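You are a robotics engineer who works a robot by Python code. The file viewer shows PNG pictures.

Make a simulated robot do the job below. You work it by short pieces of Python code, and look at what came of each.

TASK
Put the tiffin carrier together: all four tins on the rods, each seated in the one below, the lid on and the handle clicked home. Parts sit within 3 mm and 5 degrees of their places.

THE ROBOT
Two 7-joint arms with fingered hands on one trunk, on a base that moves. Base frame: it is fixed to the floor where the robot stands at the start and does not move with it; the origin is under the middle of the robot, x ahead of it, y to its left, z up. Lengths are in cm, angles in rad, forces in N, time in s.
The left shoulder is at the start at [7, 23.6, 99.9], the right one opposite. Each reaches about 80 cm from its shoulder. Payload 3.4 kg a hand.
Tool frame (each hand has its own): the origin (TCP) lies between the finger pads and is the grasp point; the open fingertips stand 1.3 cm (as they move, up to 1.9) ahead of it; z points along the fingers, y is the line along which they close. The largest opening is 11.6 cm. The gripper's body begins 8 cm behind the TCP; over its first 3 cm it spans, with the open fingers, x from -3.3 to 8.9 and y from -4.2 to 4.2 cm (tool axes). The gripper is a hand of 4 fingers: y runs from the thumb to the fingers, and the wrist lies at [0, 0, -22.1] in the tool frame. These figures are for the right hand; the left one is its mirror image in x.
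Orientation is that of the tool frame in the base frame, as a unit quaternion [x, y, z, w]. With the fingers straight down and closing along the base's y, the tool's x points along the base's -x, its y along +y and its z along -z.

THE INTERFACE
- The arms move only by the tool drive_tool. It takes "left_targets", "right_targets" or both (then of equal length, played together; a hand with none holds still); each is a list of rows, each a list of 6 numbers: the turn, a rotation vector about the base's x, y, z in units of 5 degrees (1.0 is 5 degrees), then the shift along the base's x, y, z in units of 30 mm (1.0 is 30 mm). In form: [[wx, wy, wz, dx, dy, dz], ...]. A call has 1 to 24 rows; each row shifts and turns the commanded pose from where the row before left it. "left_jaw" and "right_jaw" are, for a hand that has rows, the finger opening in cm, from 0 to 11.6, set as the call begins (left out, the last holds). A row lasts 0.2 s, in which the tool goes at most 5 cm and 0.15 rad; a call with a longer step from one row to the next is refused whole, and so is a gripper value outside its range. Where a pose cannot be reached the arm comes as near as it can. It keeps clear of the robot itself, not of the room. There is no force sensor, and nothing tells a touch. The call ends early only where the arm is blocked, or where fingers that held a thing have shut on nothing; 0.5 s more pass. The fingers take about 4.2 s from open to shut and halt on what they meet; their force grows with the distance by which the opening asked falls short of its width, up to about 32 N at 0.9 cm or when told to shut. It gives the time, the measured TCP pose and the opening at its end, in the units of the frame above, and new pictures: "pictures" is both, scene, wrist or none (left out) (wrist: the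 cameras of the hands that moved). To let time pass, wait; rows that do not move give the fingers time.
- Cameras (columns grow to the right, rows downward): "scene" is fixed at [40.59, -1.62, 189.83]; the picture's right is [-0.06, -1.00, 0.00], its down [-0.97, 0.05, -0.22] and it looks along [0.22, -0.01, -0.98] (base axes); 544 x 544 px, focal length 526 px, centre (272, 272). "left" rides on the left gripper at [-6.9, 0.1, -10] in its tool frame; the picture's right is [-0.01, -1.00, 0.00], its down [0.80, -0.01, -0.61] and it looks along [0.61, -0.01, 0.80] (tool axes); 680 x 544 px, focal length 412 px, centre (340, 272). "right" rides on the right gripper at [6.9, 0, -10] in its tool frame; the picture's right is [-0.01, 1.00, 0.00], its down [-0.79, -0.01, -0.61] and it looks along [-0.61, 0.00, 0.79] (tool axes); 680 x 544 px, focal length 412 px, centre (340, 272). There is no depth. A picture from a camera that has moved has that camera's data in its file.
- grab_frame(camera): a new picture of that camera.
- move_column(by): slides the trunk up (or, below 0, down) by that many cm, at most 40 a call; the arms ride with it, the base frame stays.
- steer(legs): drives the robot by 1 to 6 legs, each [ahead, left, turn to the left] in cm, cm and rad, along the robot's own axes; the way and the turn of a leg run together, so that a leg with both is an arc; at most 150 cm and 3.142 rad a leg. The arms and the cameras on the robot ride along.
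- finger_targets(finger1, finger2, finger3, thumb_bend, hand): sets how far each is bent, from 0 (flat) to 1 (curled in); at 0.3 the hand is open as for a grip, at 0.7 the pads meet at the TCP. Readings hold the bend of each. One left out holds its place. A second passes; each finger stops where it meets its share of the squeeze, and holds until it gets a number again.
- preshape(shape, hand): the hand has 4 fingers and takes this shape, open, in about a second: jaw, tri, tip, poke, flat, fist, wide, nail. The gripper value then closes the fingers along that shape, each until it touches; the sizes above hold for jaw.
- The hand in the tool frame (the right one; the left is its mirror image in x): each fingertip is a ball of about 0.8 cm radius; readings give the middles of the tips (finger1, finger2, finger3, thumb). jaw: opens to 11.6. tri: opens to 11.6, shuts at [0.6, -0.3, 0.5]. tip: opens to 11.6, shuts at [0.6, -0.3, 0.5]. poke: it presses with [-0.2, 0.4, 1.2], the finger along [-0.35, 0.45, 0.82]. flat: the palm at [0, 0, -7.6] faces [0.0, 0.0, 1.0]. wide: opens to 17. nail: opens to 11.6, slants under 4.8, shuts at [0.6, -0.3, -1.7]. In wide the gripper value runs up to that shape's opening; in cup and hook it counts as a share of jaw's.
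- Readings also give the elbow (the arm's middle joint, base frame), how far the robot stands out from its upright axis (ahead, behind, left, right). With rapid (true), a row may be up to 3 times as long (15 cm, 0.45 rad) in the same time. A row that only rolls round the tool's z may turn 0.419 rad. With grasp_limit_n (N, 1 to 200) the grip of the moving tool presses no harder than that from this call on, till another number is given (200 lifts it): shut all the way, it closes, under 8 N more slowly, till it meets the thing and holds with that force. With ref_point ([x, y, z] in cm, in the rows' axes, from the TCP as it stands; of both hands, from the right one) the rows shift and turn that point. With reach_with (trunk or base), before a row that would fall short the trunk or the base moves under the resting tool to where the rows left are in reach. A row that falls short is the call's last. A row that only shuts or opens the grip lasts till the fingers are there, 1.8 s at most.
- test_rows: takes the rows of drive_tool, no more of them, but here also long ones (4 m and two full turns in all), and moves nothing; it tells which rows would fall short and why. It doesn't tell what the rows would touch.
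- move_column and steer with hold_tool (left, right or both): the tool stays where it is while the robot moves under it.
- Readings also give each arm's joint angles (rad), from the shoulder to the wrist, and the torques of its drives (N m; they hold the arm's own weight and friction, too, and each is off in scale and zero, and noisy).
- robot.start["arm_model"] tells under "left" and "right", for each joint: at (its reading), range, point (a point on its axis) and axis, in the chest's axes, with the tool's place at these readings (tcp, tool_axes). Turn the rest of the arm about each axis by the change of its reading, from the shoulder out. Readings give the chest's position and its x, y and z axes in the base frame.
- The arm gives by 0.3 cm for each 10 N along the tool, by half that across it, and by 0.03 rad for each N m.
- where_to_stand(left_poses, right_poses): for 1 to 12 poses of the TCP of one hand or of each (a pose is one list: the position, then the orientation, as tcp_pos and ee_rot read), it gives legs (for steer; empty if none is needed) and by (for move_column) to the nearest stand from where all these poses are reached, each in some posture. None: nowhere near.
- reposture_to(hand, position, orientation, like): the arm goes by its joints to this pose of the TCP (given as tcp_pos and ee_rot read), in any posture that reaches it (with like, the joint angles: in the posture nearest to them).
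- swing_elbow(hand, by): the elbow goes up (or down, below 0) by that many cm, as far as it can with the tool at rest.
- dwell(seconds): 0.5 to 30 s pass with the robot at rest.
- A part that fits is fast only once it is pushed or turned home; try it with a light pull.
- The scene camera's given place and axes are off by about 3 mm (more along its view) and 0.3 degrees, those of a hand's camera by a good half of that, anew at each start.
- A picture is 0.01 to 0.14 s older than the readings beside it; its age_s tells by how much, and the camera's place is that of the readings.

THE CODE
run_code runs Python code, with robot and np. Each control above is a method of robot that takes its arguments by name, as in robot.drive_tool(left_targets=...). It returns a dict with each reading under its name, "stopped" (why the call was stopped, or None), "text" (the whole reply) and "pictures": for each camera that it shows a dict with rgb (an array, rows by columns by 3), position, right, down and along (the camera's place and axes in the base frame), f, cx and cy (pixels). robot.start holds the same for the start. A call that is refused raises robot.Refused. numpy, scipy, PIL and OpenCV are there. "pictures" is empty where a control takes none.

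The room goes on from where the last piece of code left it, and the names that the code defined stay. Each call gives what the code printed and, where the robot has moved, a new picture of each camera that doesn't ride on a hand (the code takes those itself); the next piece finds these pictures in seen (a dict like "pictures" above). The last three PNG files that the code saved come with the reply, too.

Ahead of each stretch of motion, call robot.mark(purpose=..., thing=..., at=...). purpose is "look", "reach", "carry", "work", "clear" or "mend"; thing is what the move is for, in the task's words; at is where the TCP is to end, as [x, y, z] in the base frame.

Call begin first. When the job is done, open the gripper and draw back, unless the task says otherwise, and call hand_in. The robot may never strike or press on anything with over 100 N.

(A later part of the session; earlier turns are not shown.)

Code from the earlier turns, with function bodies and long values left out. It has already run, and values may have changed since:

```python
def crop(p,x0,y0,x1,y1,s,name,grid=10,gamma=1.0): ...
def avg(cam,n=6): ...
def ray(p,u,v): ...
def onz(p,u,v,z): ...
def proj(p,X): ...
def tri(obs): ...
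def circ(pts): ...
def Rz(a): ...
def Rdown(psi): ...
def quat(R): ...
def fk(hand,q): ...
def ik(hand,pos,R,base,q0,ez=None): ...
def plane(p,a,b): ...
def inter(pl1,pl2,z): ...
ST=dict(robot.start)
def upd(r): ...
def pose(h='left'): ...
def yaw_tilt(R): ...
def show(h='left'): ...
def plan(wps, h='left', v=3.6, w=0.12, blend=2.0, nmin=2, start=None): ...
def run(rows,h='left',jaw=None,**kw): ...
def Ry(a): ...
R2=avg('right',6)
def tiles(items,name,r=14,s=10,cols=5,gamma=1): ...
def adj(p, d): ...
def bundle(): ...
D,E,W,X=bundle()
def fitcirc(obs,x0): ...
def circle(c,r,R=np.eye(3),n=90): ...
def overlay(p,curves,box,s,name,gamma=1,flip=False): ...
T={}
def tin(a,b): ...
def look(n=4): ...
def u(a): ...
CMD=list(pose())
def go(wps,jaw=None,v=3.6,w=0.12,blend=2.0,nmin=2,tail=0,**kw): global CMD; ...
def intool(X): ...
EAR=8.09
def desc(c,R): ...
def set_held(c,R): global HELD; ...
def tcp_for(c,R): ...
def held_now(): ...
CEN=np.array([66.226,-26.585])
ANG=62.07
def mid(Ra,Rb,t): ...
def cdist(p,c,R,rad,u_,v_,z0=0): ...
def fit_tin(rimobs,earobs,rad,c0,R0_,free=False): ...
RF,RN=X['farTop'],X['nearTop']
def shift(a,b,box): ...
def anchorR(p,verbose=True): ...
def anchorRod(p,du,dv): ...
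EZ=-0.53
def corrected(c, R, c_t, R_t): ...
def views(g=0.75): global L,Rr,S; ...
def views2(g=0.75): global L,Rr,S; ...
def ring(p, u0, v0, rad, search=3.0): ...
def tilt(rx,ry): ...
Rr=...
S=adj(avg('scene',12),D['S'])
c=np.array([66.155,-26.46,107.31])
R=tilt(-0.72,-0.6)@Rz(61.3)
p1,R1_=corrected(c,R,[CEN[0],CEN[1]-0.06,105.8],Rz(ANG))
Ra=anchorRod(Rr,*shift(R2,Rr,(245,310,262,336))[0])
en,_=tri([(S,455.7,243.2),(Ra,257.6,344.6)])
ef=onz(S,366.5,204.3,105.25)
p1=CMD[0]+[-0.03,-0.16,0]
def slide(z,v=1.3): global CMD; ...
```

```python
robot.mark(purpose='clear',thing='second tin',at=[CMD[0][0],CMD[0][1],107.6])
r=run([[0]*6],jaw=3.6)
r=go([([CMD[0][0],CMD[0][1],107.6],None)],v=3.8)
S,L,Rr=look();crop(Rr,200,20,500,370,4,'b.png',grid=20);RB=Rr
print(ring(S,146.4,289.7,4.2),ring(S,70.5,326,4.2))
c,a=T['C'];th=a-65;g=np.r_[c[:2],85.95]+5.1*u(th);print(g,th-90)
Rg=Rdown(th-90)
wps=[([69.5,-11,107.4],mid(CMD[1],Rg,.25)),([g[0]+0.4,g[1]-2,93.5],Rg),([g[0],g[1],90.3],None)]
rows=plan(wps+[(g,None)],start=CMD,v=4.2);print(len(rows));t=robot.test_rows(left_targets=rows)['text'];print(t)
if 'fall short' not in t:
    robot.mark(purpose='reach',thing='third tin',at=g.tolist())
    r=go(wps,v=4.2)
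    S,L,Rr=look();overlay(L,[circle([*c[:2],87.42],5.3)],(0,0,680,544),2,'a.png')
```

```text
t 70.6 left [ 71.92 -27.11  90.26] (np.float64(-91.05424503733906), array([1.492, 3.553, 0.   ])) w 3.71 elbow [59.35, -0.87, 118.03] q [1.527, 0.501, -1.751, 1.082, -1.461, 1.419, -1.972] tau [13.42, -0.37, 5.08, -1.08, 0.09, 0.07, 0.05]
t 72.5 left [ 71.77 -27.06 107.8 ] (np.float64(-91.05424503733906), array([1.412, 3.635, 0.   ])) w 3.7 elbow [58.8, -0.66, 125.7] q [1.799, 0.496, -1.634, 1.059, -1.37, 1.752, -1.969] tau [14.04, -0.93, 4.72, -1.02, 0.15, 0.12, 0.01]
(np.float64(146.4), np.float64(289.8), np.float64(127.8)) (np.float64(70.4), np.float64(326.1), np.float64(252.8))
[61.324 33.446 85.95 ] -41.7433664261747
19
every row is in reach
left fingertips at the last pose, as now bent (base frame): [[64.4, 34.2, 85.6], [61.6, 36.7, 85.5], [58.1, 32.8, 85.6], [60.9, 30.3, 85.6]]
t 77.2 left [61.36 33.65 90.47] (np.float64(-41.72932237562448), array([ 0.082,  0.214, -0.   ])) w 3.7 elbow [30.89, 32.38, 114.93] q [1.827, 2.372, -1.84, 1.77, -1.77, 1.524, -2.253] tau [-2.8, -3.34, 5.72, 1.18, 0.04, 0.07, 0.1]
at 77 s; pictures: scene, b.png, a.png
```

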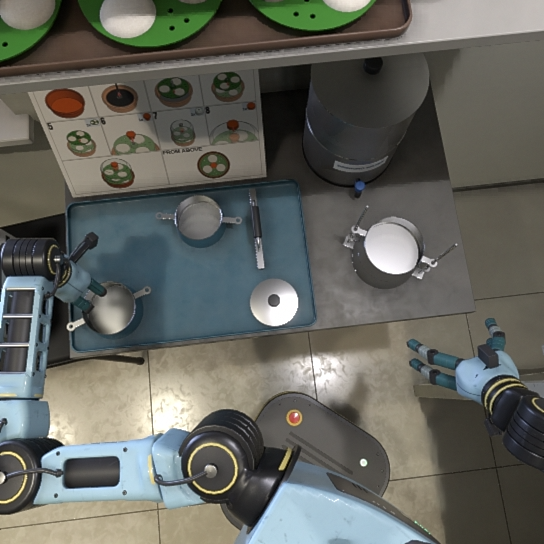

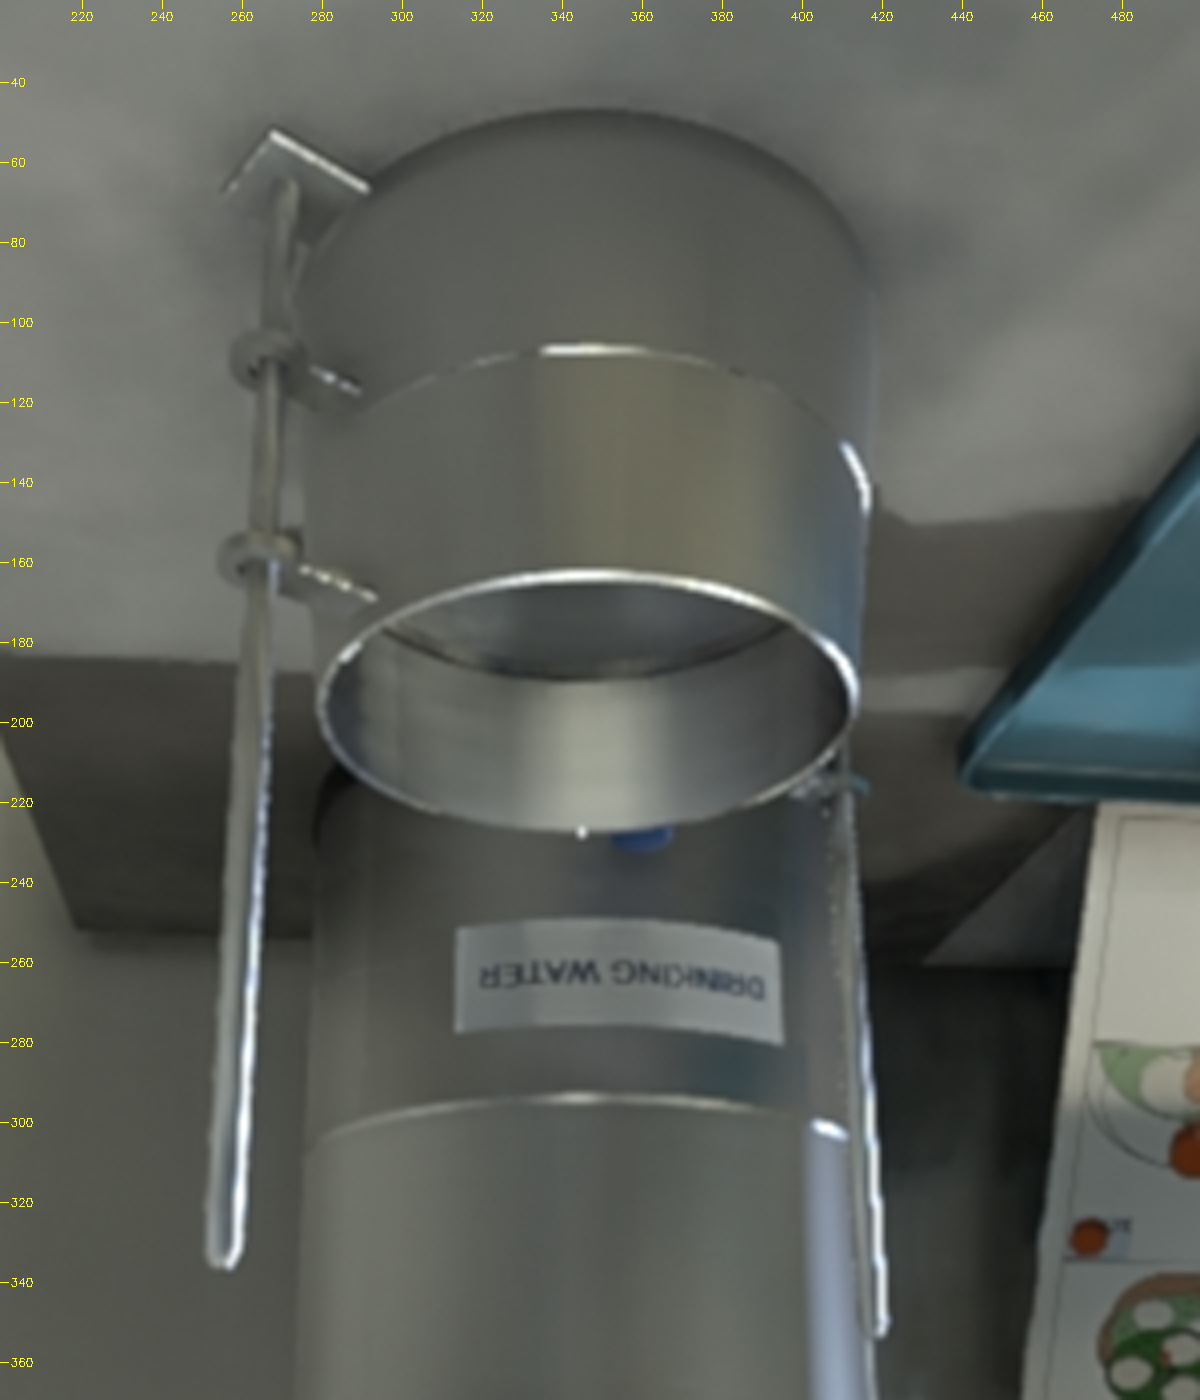

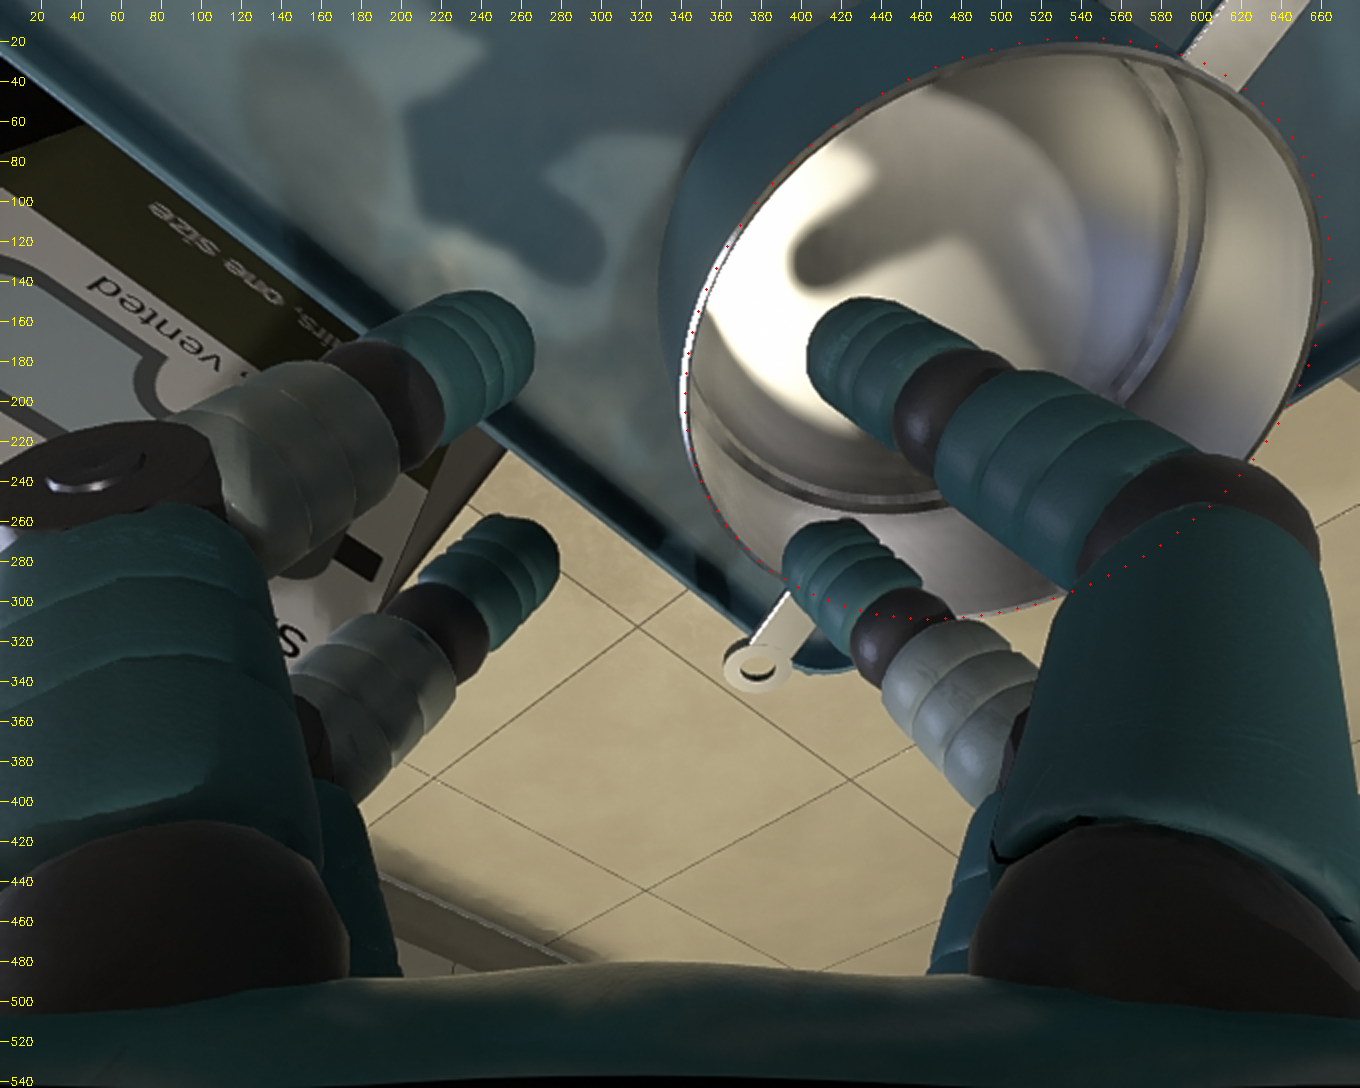

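```python
g=g-0.15*u(th)
r=go([(g,None)],v=2)
S=adj(avg('scene',3),D['S']);q=ring(S,146.4,289.8,4.2);print(q)
if np.hypot(q[0]-146.4,q[1]-289.8)<1 and q[2]>30:
    r=run([[0]*6],jaw=0);print(ST['left_fingertips'])
S,L,Rr=look();crop(L,0,0,680,544,2,'a.png',grid=20)
```

```text
t 78.5 left [61.55 33.32 86.03] (np.float64(-41.72932237562448), array([ 0.015,  0.362, -0.   ])) w 3.7 elbow [31.55, 32.07, 113.98] q [1.852, 2.358, -1.969, 1.731, -1.801, 1.415, -2.25] tau [-2.25, -3.13, 5.33, 0.43, -0.02, -0.07, 0.17]
(np.float64(146.5), np.float64(289.8), np.float64(116.9))
t 81.4 left [61.56 33.33 86.  ] (np.float64(-41.72932237562448), array([ 0.122,  0.321, -0.   ])) w 0.56 elbow [31.55, 32.07, 113.98] q [1.852, 2.358, -1.97, 1.733, -1.803, 1.414, -2.248] tau [-2.79, -3.19, 5.7, 1.24, 0.14, 0.1, 0.04]
[[-1.89, 0.45, 0.34], [1.87, 0.58, 0.3], [1.94, -0.72, 0.41], [-1.84, -0.89, 0.31]]
at 81 s; pictures: scene, a.png
```

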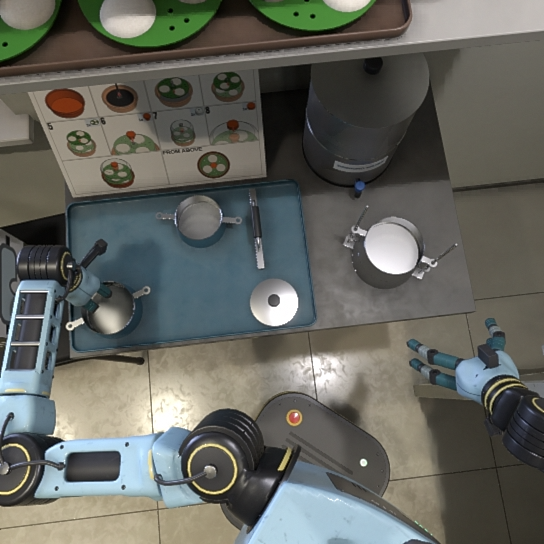

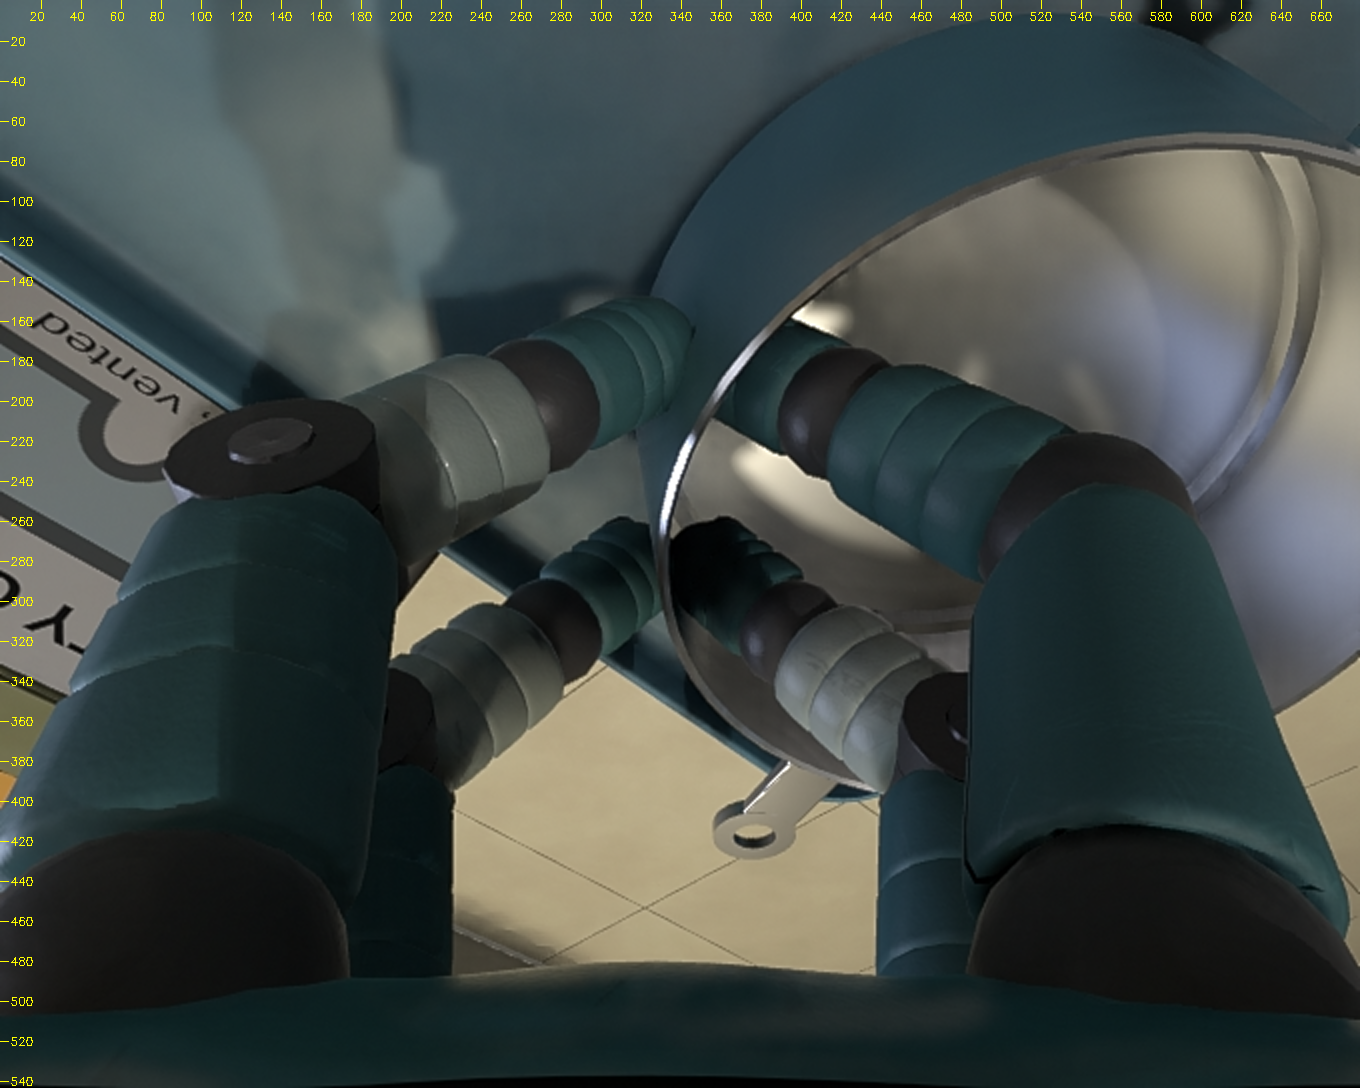

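```python
def carry_tin(name,c,a,off,zfinal,viax):
    p,Rt=pose();psi=yaw_tilt(Rt)[0];rel=a-psi+0.2;loc=Rt.T@(c-p);print('rel',rel,loc)
    psi1=ANG-rel;R1_=tilt(1.1,3.3)@Rdown(psi1)
    p1=np.r_[CEN,105.4]+off*u(psi1+90)+[0,-0.42,0]-Rdown(psi1)@[0.5*loc[0],0,0]
    wps=[(CMD[0]+[0,0,2],None),(CMD[0]+[0,-1,8.5],mid(CMD[1],R1_,0.05)),([viax,-7,110.3],mid(CMD[1],R1_,0.7)),([p1[0],p1[1],110.3],R1_),(p1,None)]
    rows=plan(wps,start=CMD,v=3.9,blend=1.5);print(len(rows),p1);t=robot.test_rows(left_targets=rows[:24])['text'];print(t)
    if 'fall short' not in t and len(rows)<=24:
        robot.mark(purpose='carry',thing=name,at=[p1[0],p1[1],zfinal])
        go(wps,v=3.9,blend=1.5)
q1=ring(S,70.4,326.1,4.2);q2=ring(S,146.4,289.8,4.2);print(q1,q2)
c,a=tin(onz(S,*q1[:2],86.86),onz(S,*q2[:2],86.86));print(c,a)
carry_tin('third tin',c,a,5.2,94.6,69)
S,L,Rr=look(8);crop(L,0,0,680,544,2,'a.png',grid=20);crop(Rr,220,260,460,420,7,'b.png');crop(S,350,180,480,280,10,'c.png',gamma=.75)
```

```text
(np.float64(69.7), np.float64(325.6), np.float64(259.9)) (np.float64(145.7), np.float64(289.8), np.float64(124.0))
[57.956 29.784 86.86 ] 112.87572937267865
rel 154.80505174830313 [ 0.334 -5.047 -0.847]
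22 [ 71.412 -27.42  105.4  ]
every row is in reach
left fingertips at the last pose, as now bent (base frame): [[71.7, -29.3, 105.1], [72.1, -25.5, 105.1], [70.8, -25.4, 105.1], [70.4, -29.1, 105.2]]
t 86.7 left [ 71.32 -27.21 105.4 ] (np.float64(-92.67574957337825), array([ 1.052,  3.38 , -0.   ])) w 0.57 elbow [59.72, -0.37, 123.27] q [1.705, 0.522, -1.541, 1.122, -1.459, 1.742, -1.958] tau [13.58, -1.4, 5.47, -0.62, 0.29, 0.04, 0.06]
at 87 s; pictures: scene, a.png, b.png, c.png
```

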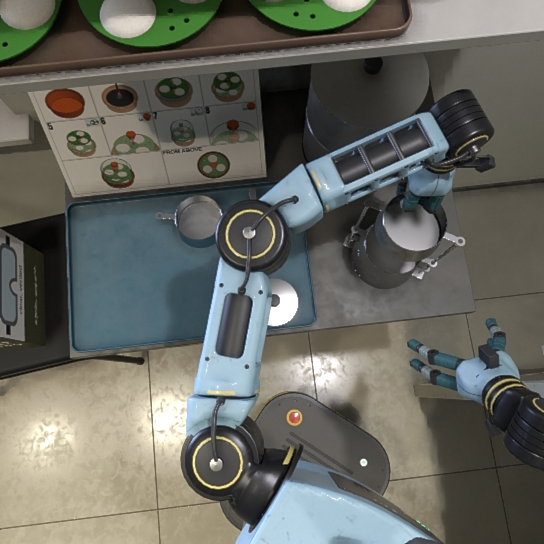

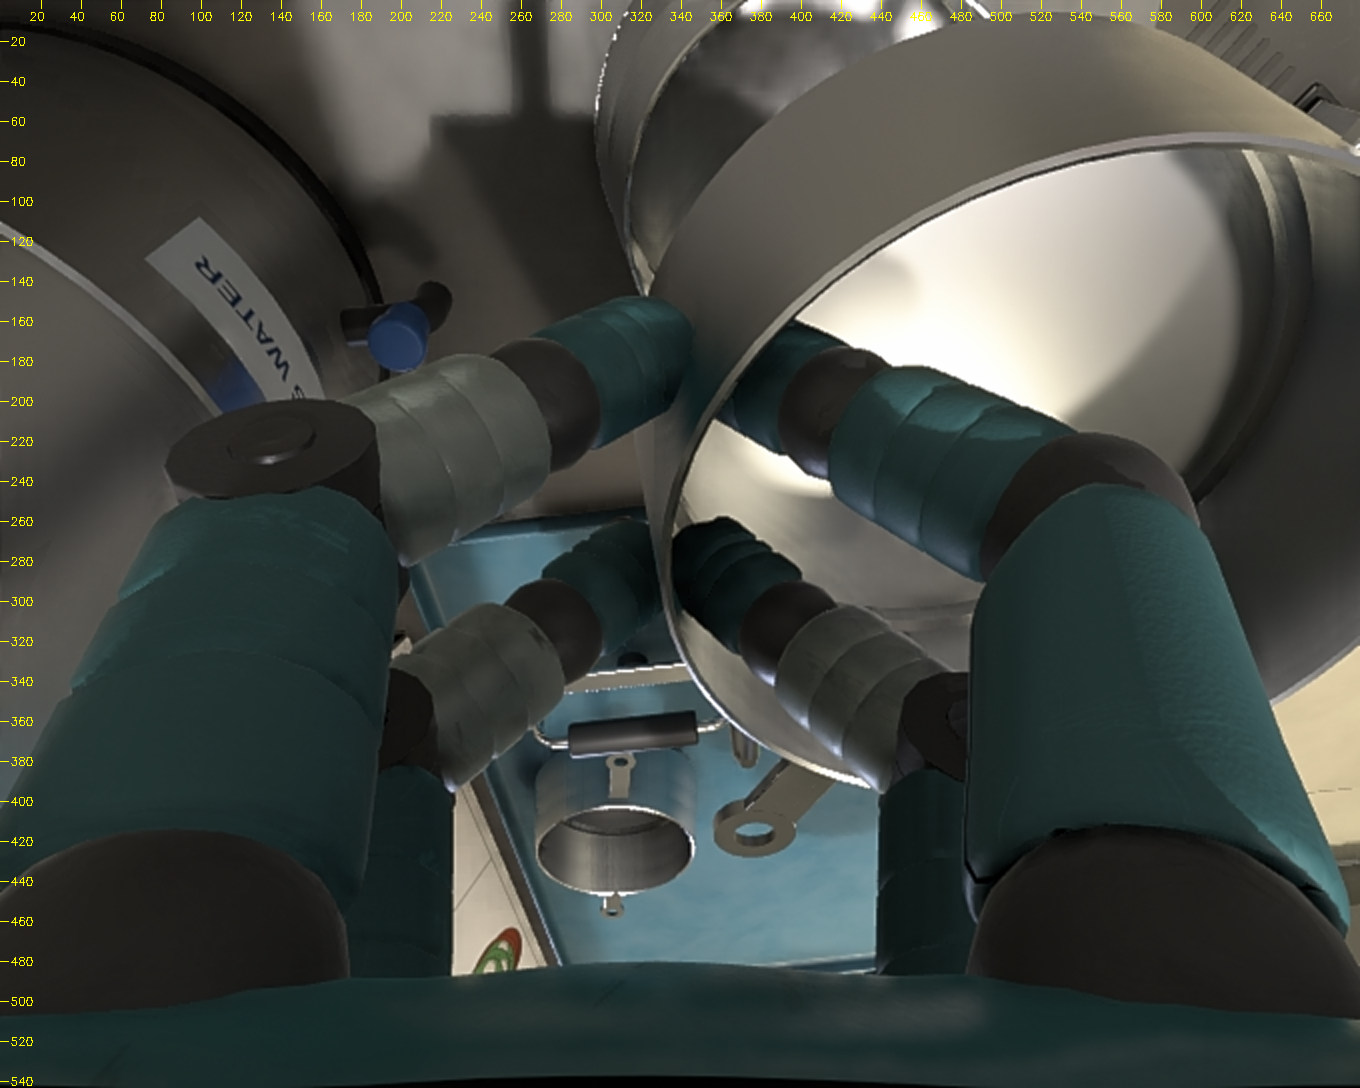

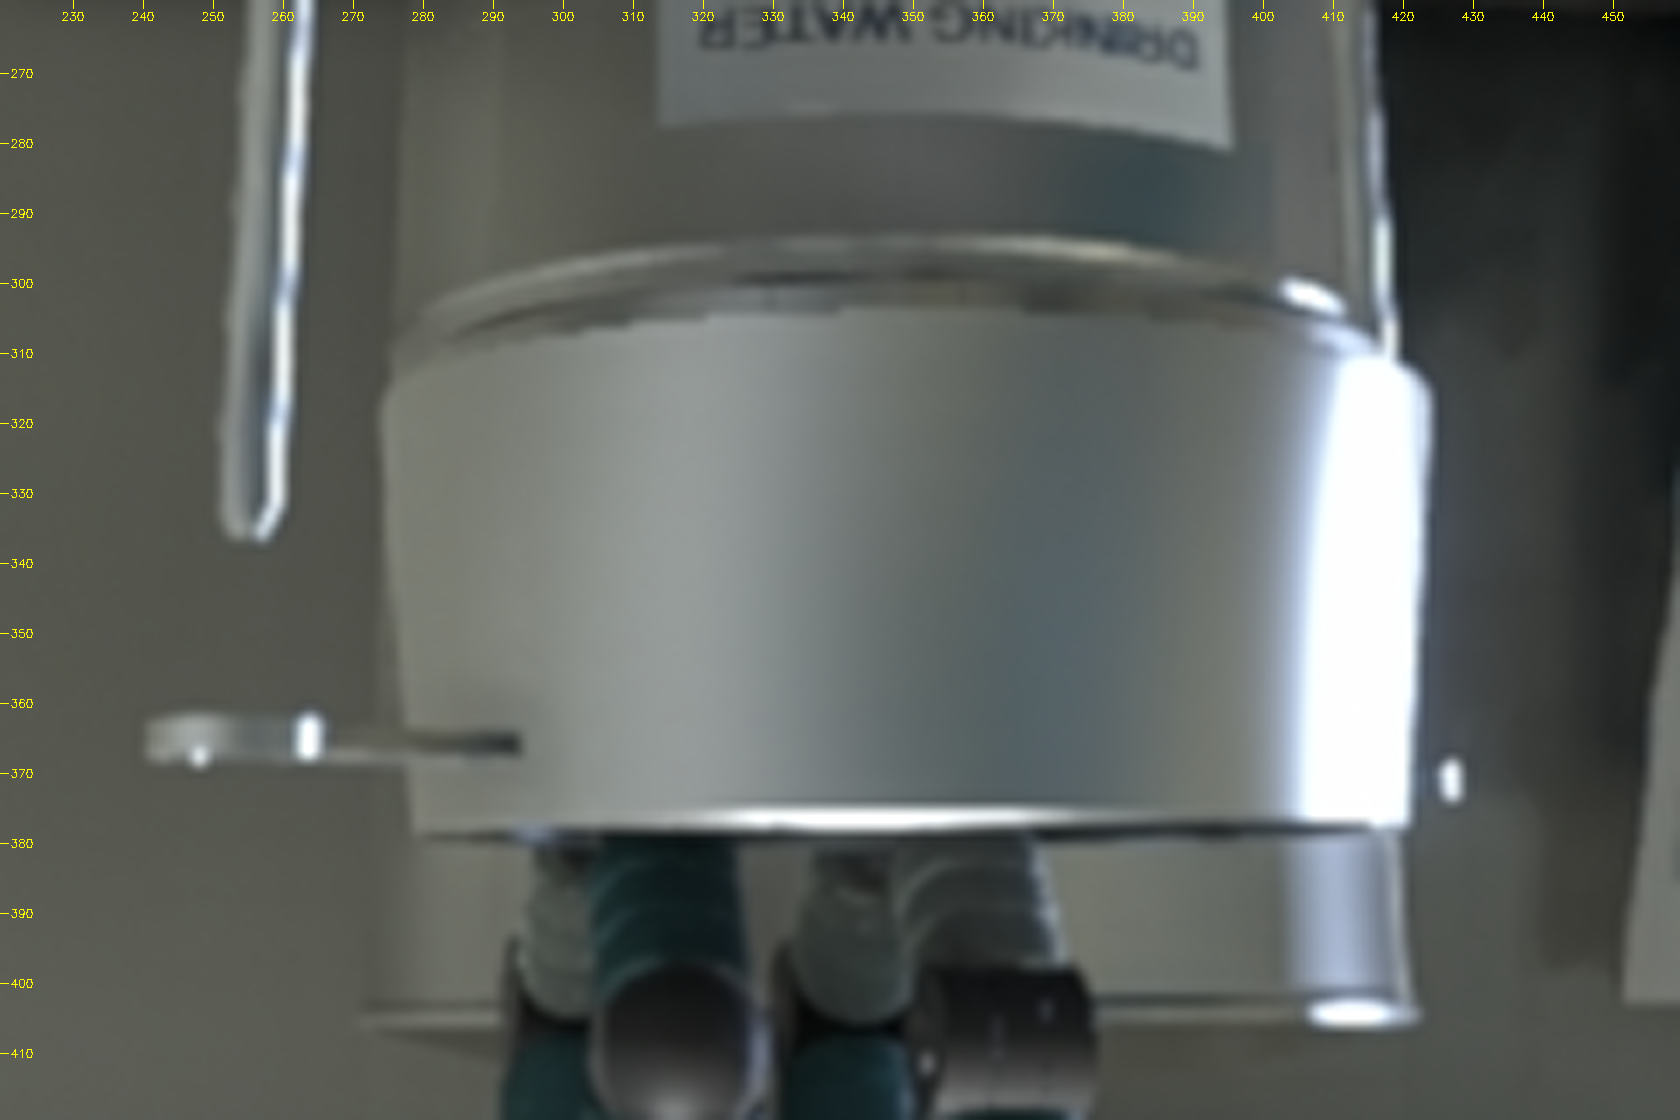

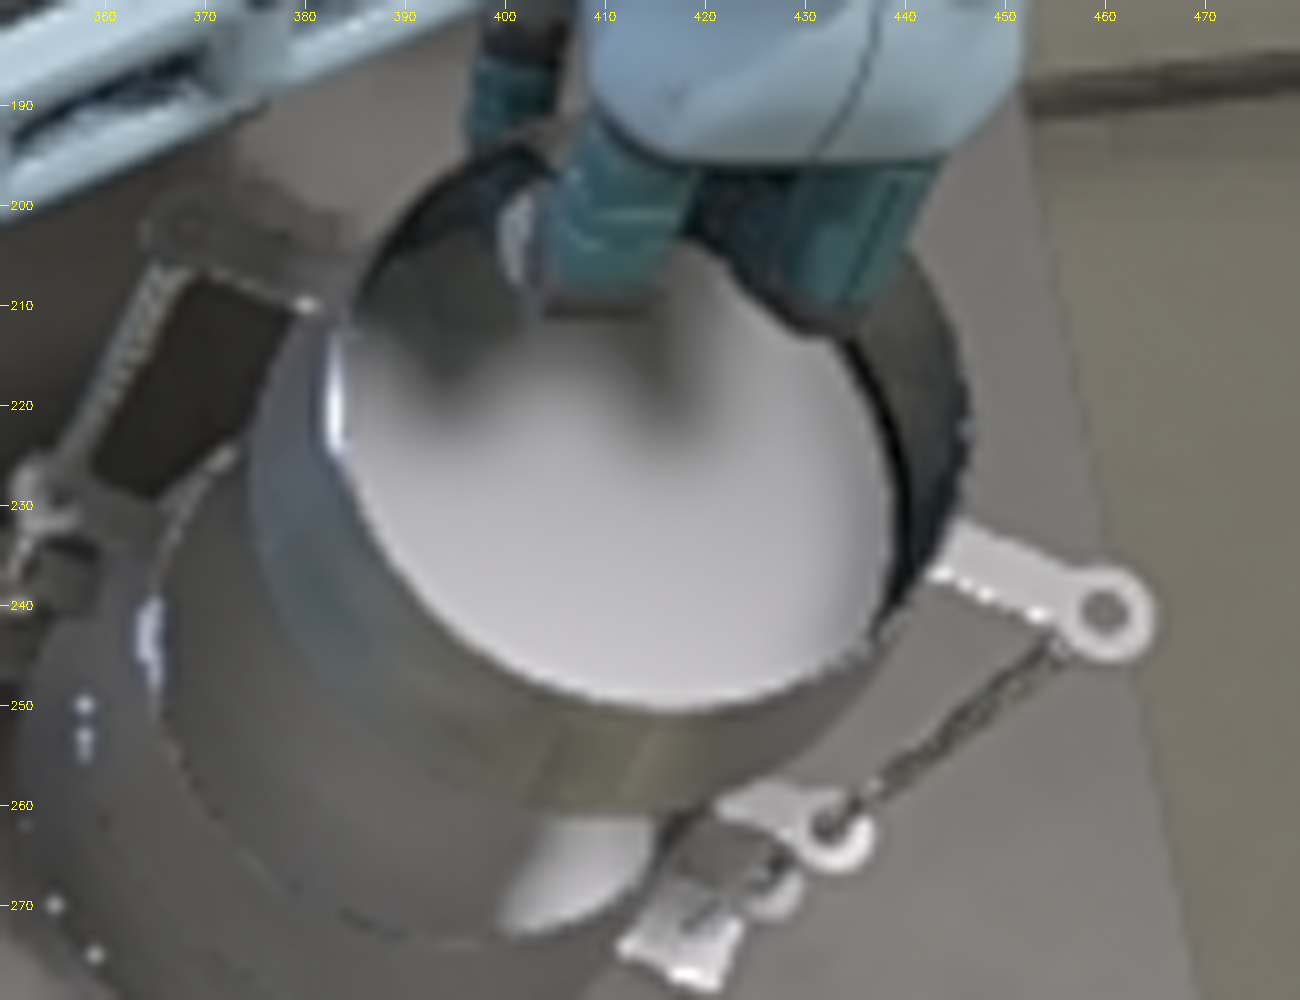

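```python
du,e_=shift(R2,Rr,(245,310,262,345));print(du,e_);Ra=anchorRod(Rr,*du)
rimR=[(Ra,*q) for q in [(278.5,378.5),(421.3,377.5),(345,375),(340,381.5)]]
rimS=[(S,446.8,221),(S,382.2,219),(S,416,251)]
eo=[(S,-1,460,240.9),(Ra,-1,253.2,367.5),(Ra,1,419.8,373)]
c,R,res=fit_tin(rimR+rimS,eo,5.28,np.r_[CEN,107.0],tilt(0,1)@Rz(62),free=True);print(desc(c,R),res.round(1),c+R@[EAR,0,EZ]-RF,c+R@[-EAR,0,EZ]-RN)
La=dict(L);La['position']=L['position']+[0,0,-0.15];La['position']=La['position']-(onz(La,372.7,380.3,104.5)-RF);print(La['position']-L['position'])
rimL=[(La,*q) for q in [(330.5,280),(350,207),(400,148),(480,90),(540,71),(600,65),(670,73),(360,360),(400,383.5),(435,394),(640,349),(678,323)]]
c2,R2_,res=fit_tin(rimL,[(La,1,376.7,416.5)],5.26,np.r_[CEN,107.2],Rz(62));print(desc(c2,R2_),res.round(1),c2+R2_@[EAR,0,EZ]-RF,c2+R2_@[-EAR,0,EZ]-RN)
c2,R2_,res=fit_tin(rimL+rimR+rimS,eo+[(La,1,376.7,416.5)],5.26,np.r_[CEN,107.2],tilt(0,1)@Rz(62),free=True);print(desc(c2,R2_),res.round(1),c2+R2_@[EAR,0,EZ]-RF,c2+R2_@[-EAR,0,EZ]-RN)
Sb=dict(S);Sb['rgb']=(S['rgb']-30)*3.5
tiles([(Sb,*proj(S,c2+R2_@[EAR,0,EZ])),(L,372.7,380.3),(L,376.7,416.5),(Rr,253.2,367.5)],'b.png',cols=4,r=20,s=10)
```

```text
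[0.811 0.012] 0.16759357675637693
rad,ez 5.300921151141508 -0.5782561841953356
(array([ 66.266, -26.577, 106.891]), np.float64(61.95), array([-0.681,  1.324, -0.009])) [ 1.   0.4  0.3  0.7 -0.7  0.4 -0.5 -0.1 -0.4  0.5 -0.4 -0.1  0.3 -0.1  0.1 -0.   0.1 -0.2] [ 0.043 -0.007  1.686] [0.012 0.009 2.037]
[-0.156  0.431 -0.147]
(array([ 66.33 , -26.575, 107.   ]), np.float64(62.23), array([-0.941,  1.967, -0.02 ])) [-1.4 -0.  -0.4  1.6  0.8 -0.3 -0.4  1.1  0.3  0.6 -0.2  0.2 -0.2  0.9 -0.2  0.3  0.   0.1 -0.2] [0.065 0.01  1.721] [ 0.107 -0.008  2.22 ]
rad,ez 5.298154704643143 -0.6078466388769862
(array([ 66.269, -26.552, 106.934]), np.float64(61.91), array([-0.514,  1.512, -0.011])) [-1.   0.2 -0.5  1.1  0.1 -1.1 -1.3  1.2  0.2  0.3  0.2  0.7  1.7  0.2  1.4  0.1 -0.3  0.2 -0.2 -0.7 -0.3  1.3 -0.3  0.5  0.9  0.1 -0.3 -0.1  0.1
 -0.   0.1 -0.3] [0.048 0.018 1.737] [0.009 0.038 2.072]
at 87 s; pictures: b.png
```

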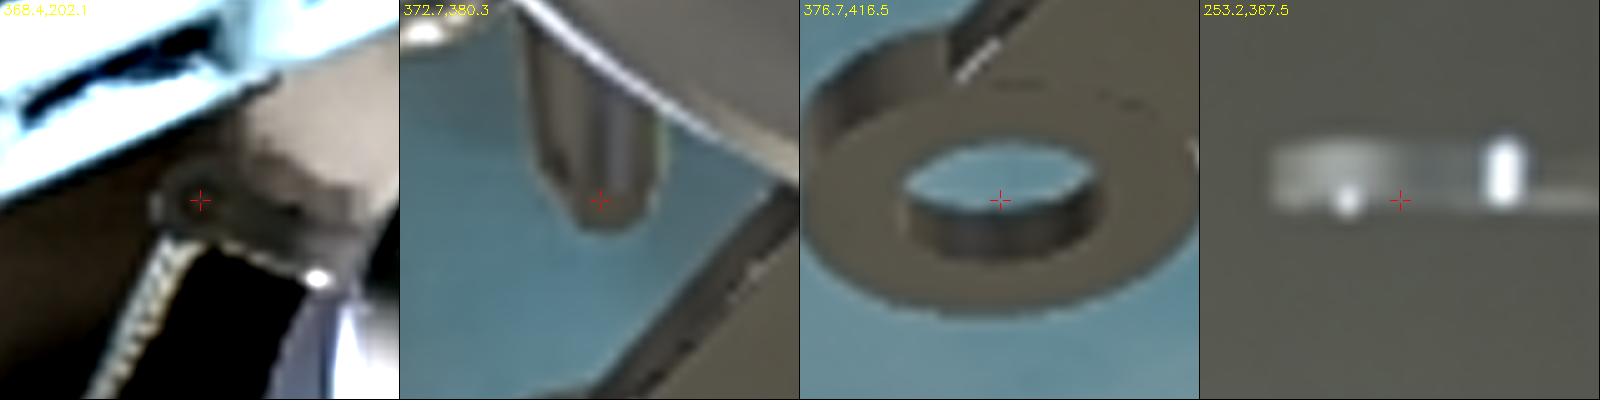

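```python
c=np.array([66.27,-26.565,106.92]);R=tilt(-0.6,1.45)@Rz(61.95)
p1,R1_=corrected(c,R,[CEN[0],CEN[1],105.85],Rz(ANG));print(p1,yaw_tilt(R1_))
r=go([(p1,R1_)],v=0.8,nmin=4)
views()
```

```text
[ 71.406 -27.414 104.452] (np.float64(-92.5838522561972), array([1.695, 1.854, 0.   ]))
t 88.4 left [ 71.31 -27.42 104.44] (np.float64(-92.67574957337825), array([1.508, 2.073, 0.   ])) w 0.57 elbow [59.43, -0.16, 123.04] q [1.696, 0.524, -1.553, 1.147, -1.482, 1.721, -1.941] tau [13.91, 0.23, 5.37, -0.25, 0.19, 0.04, 0.13]
at 88 s; pictures: scene, a.png, b.png, c.png
```

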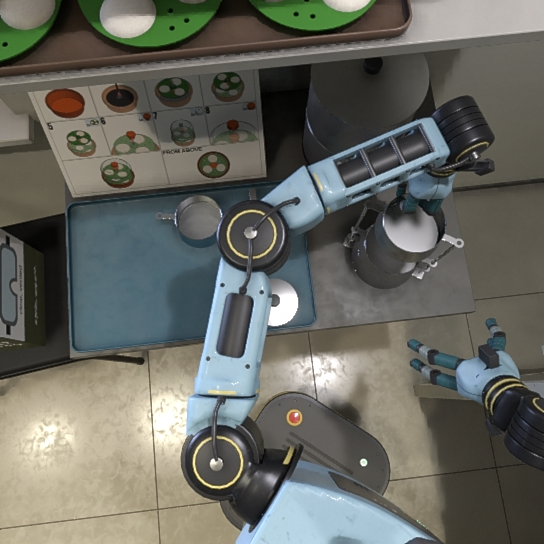

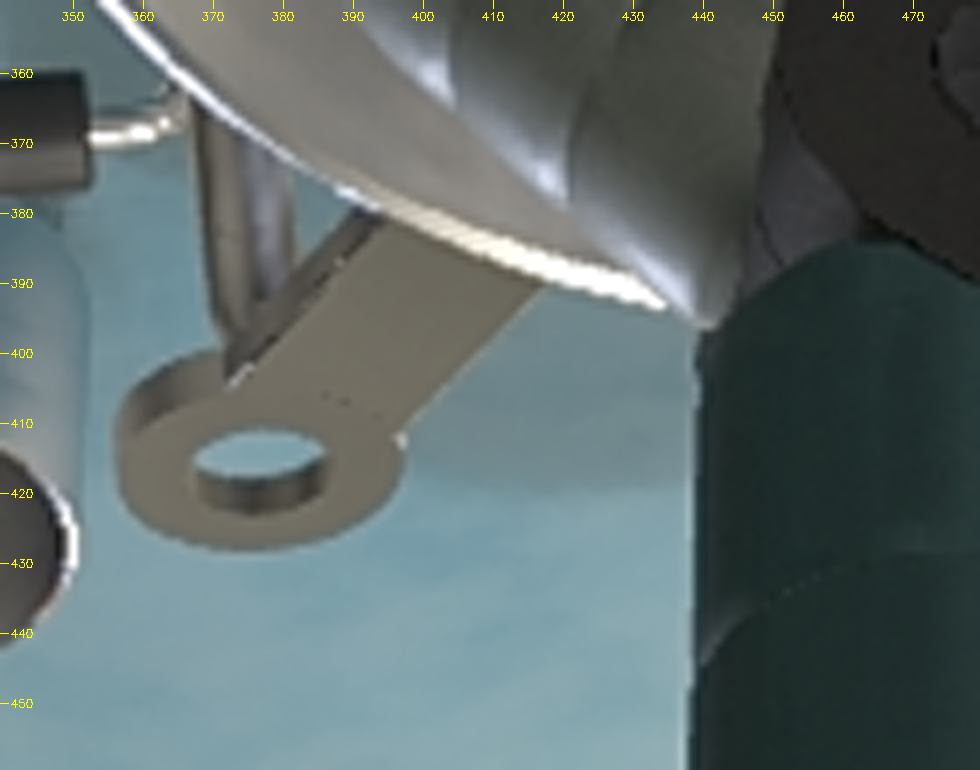

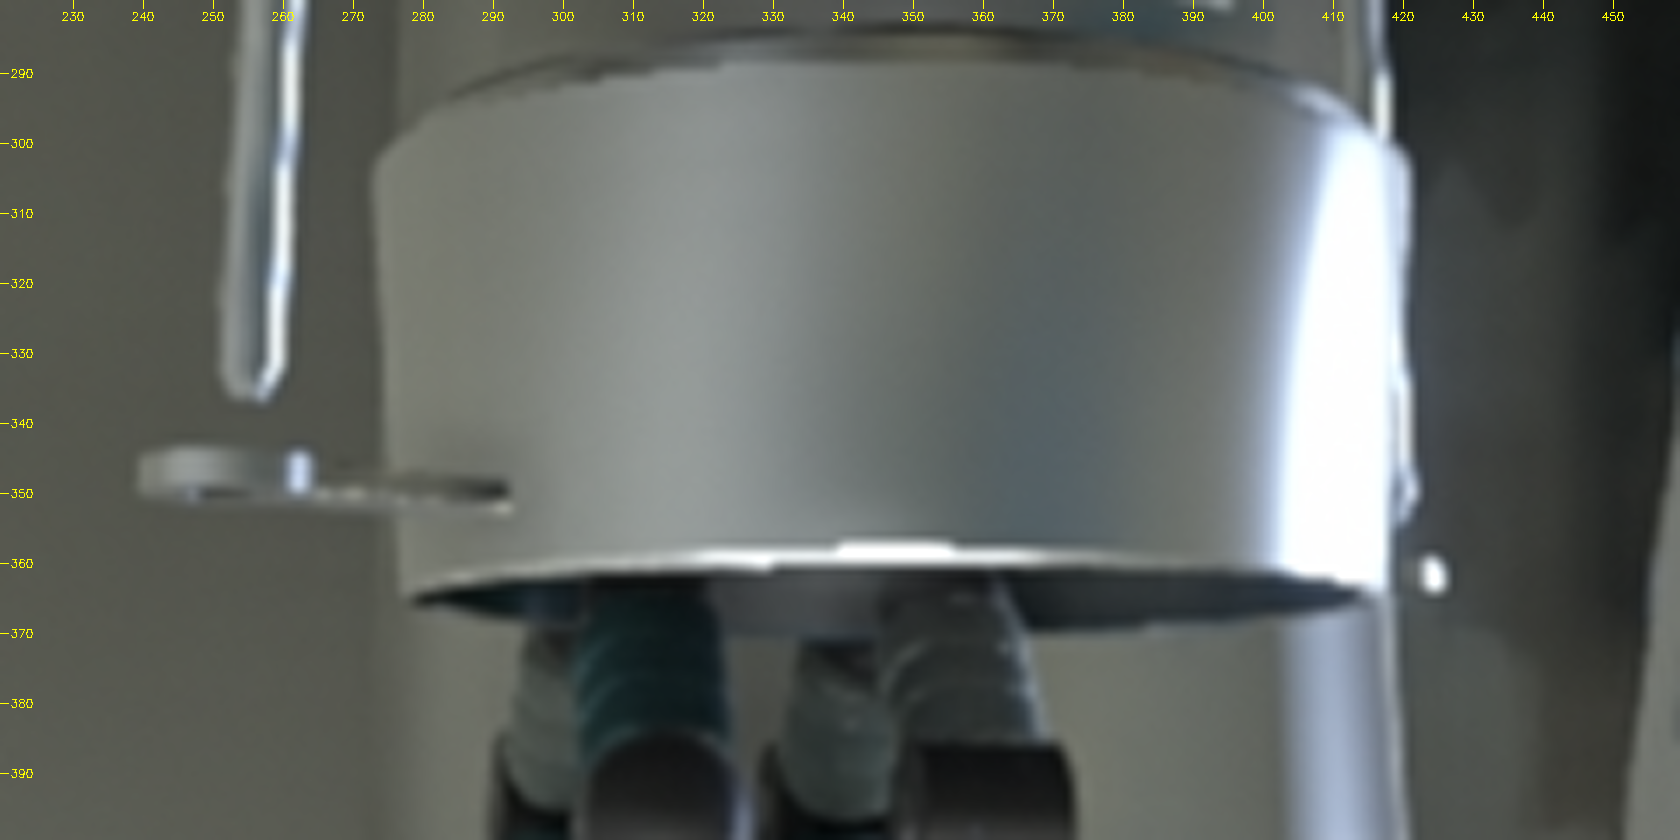

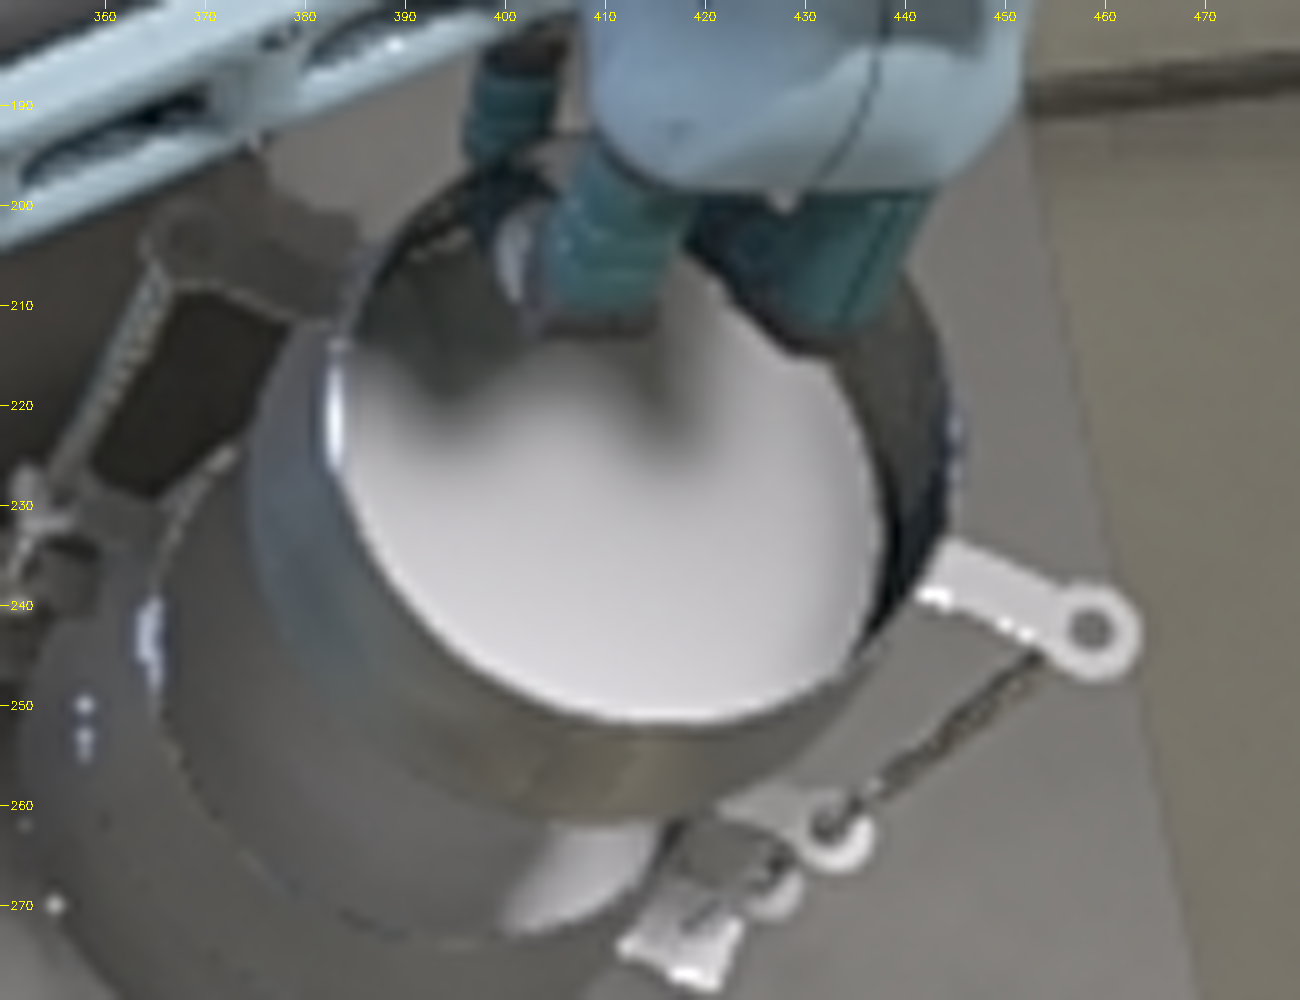

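```python
Ra=anchorRod(Rr,*shift(R2,Rr,(245,310,262,336))[0])
en,_=tri([(S,458.6,242.6),(Ra,251.9,349.7)]);ef=onz(S,368.5,203.8,105.3);print(en-RN,ef-RF)
p1=CMD[0]+[-0.02,0.16,0]
r=go([(p1+[0,0,-0.1],Rz(0.2)@CMD[1]),(p1+[0,0,-2.3],None)],v=0.45,blend=0.05)
views()
```

```text
[ 0.002 -0.154  0.898] [ 0.075 -0.172  0.797]
t 90.2 left [ 71.45 -26.99 102.17] (np.float64(-92.59286002077741), array([ 1.667,  2.069, -0.   ])) w 0.57 elbow [59.32, 0.08, 121.9] q [1.658, 0.538, -1.566, 1.166, -1.499, 1.681, -1.937] tau [13.14, -0.64, 5.29, -0.57, 0.01, -0.06, 0.02]
at 90 s; pictures: scene, a.png, b.png, c.png
```

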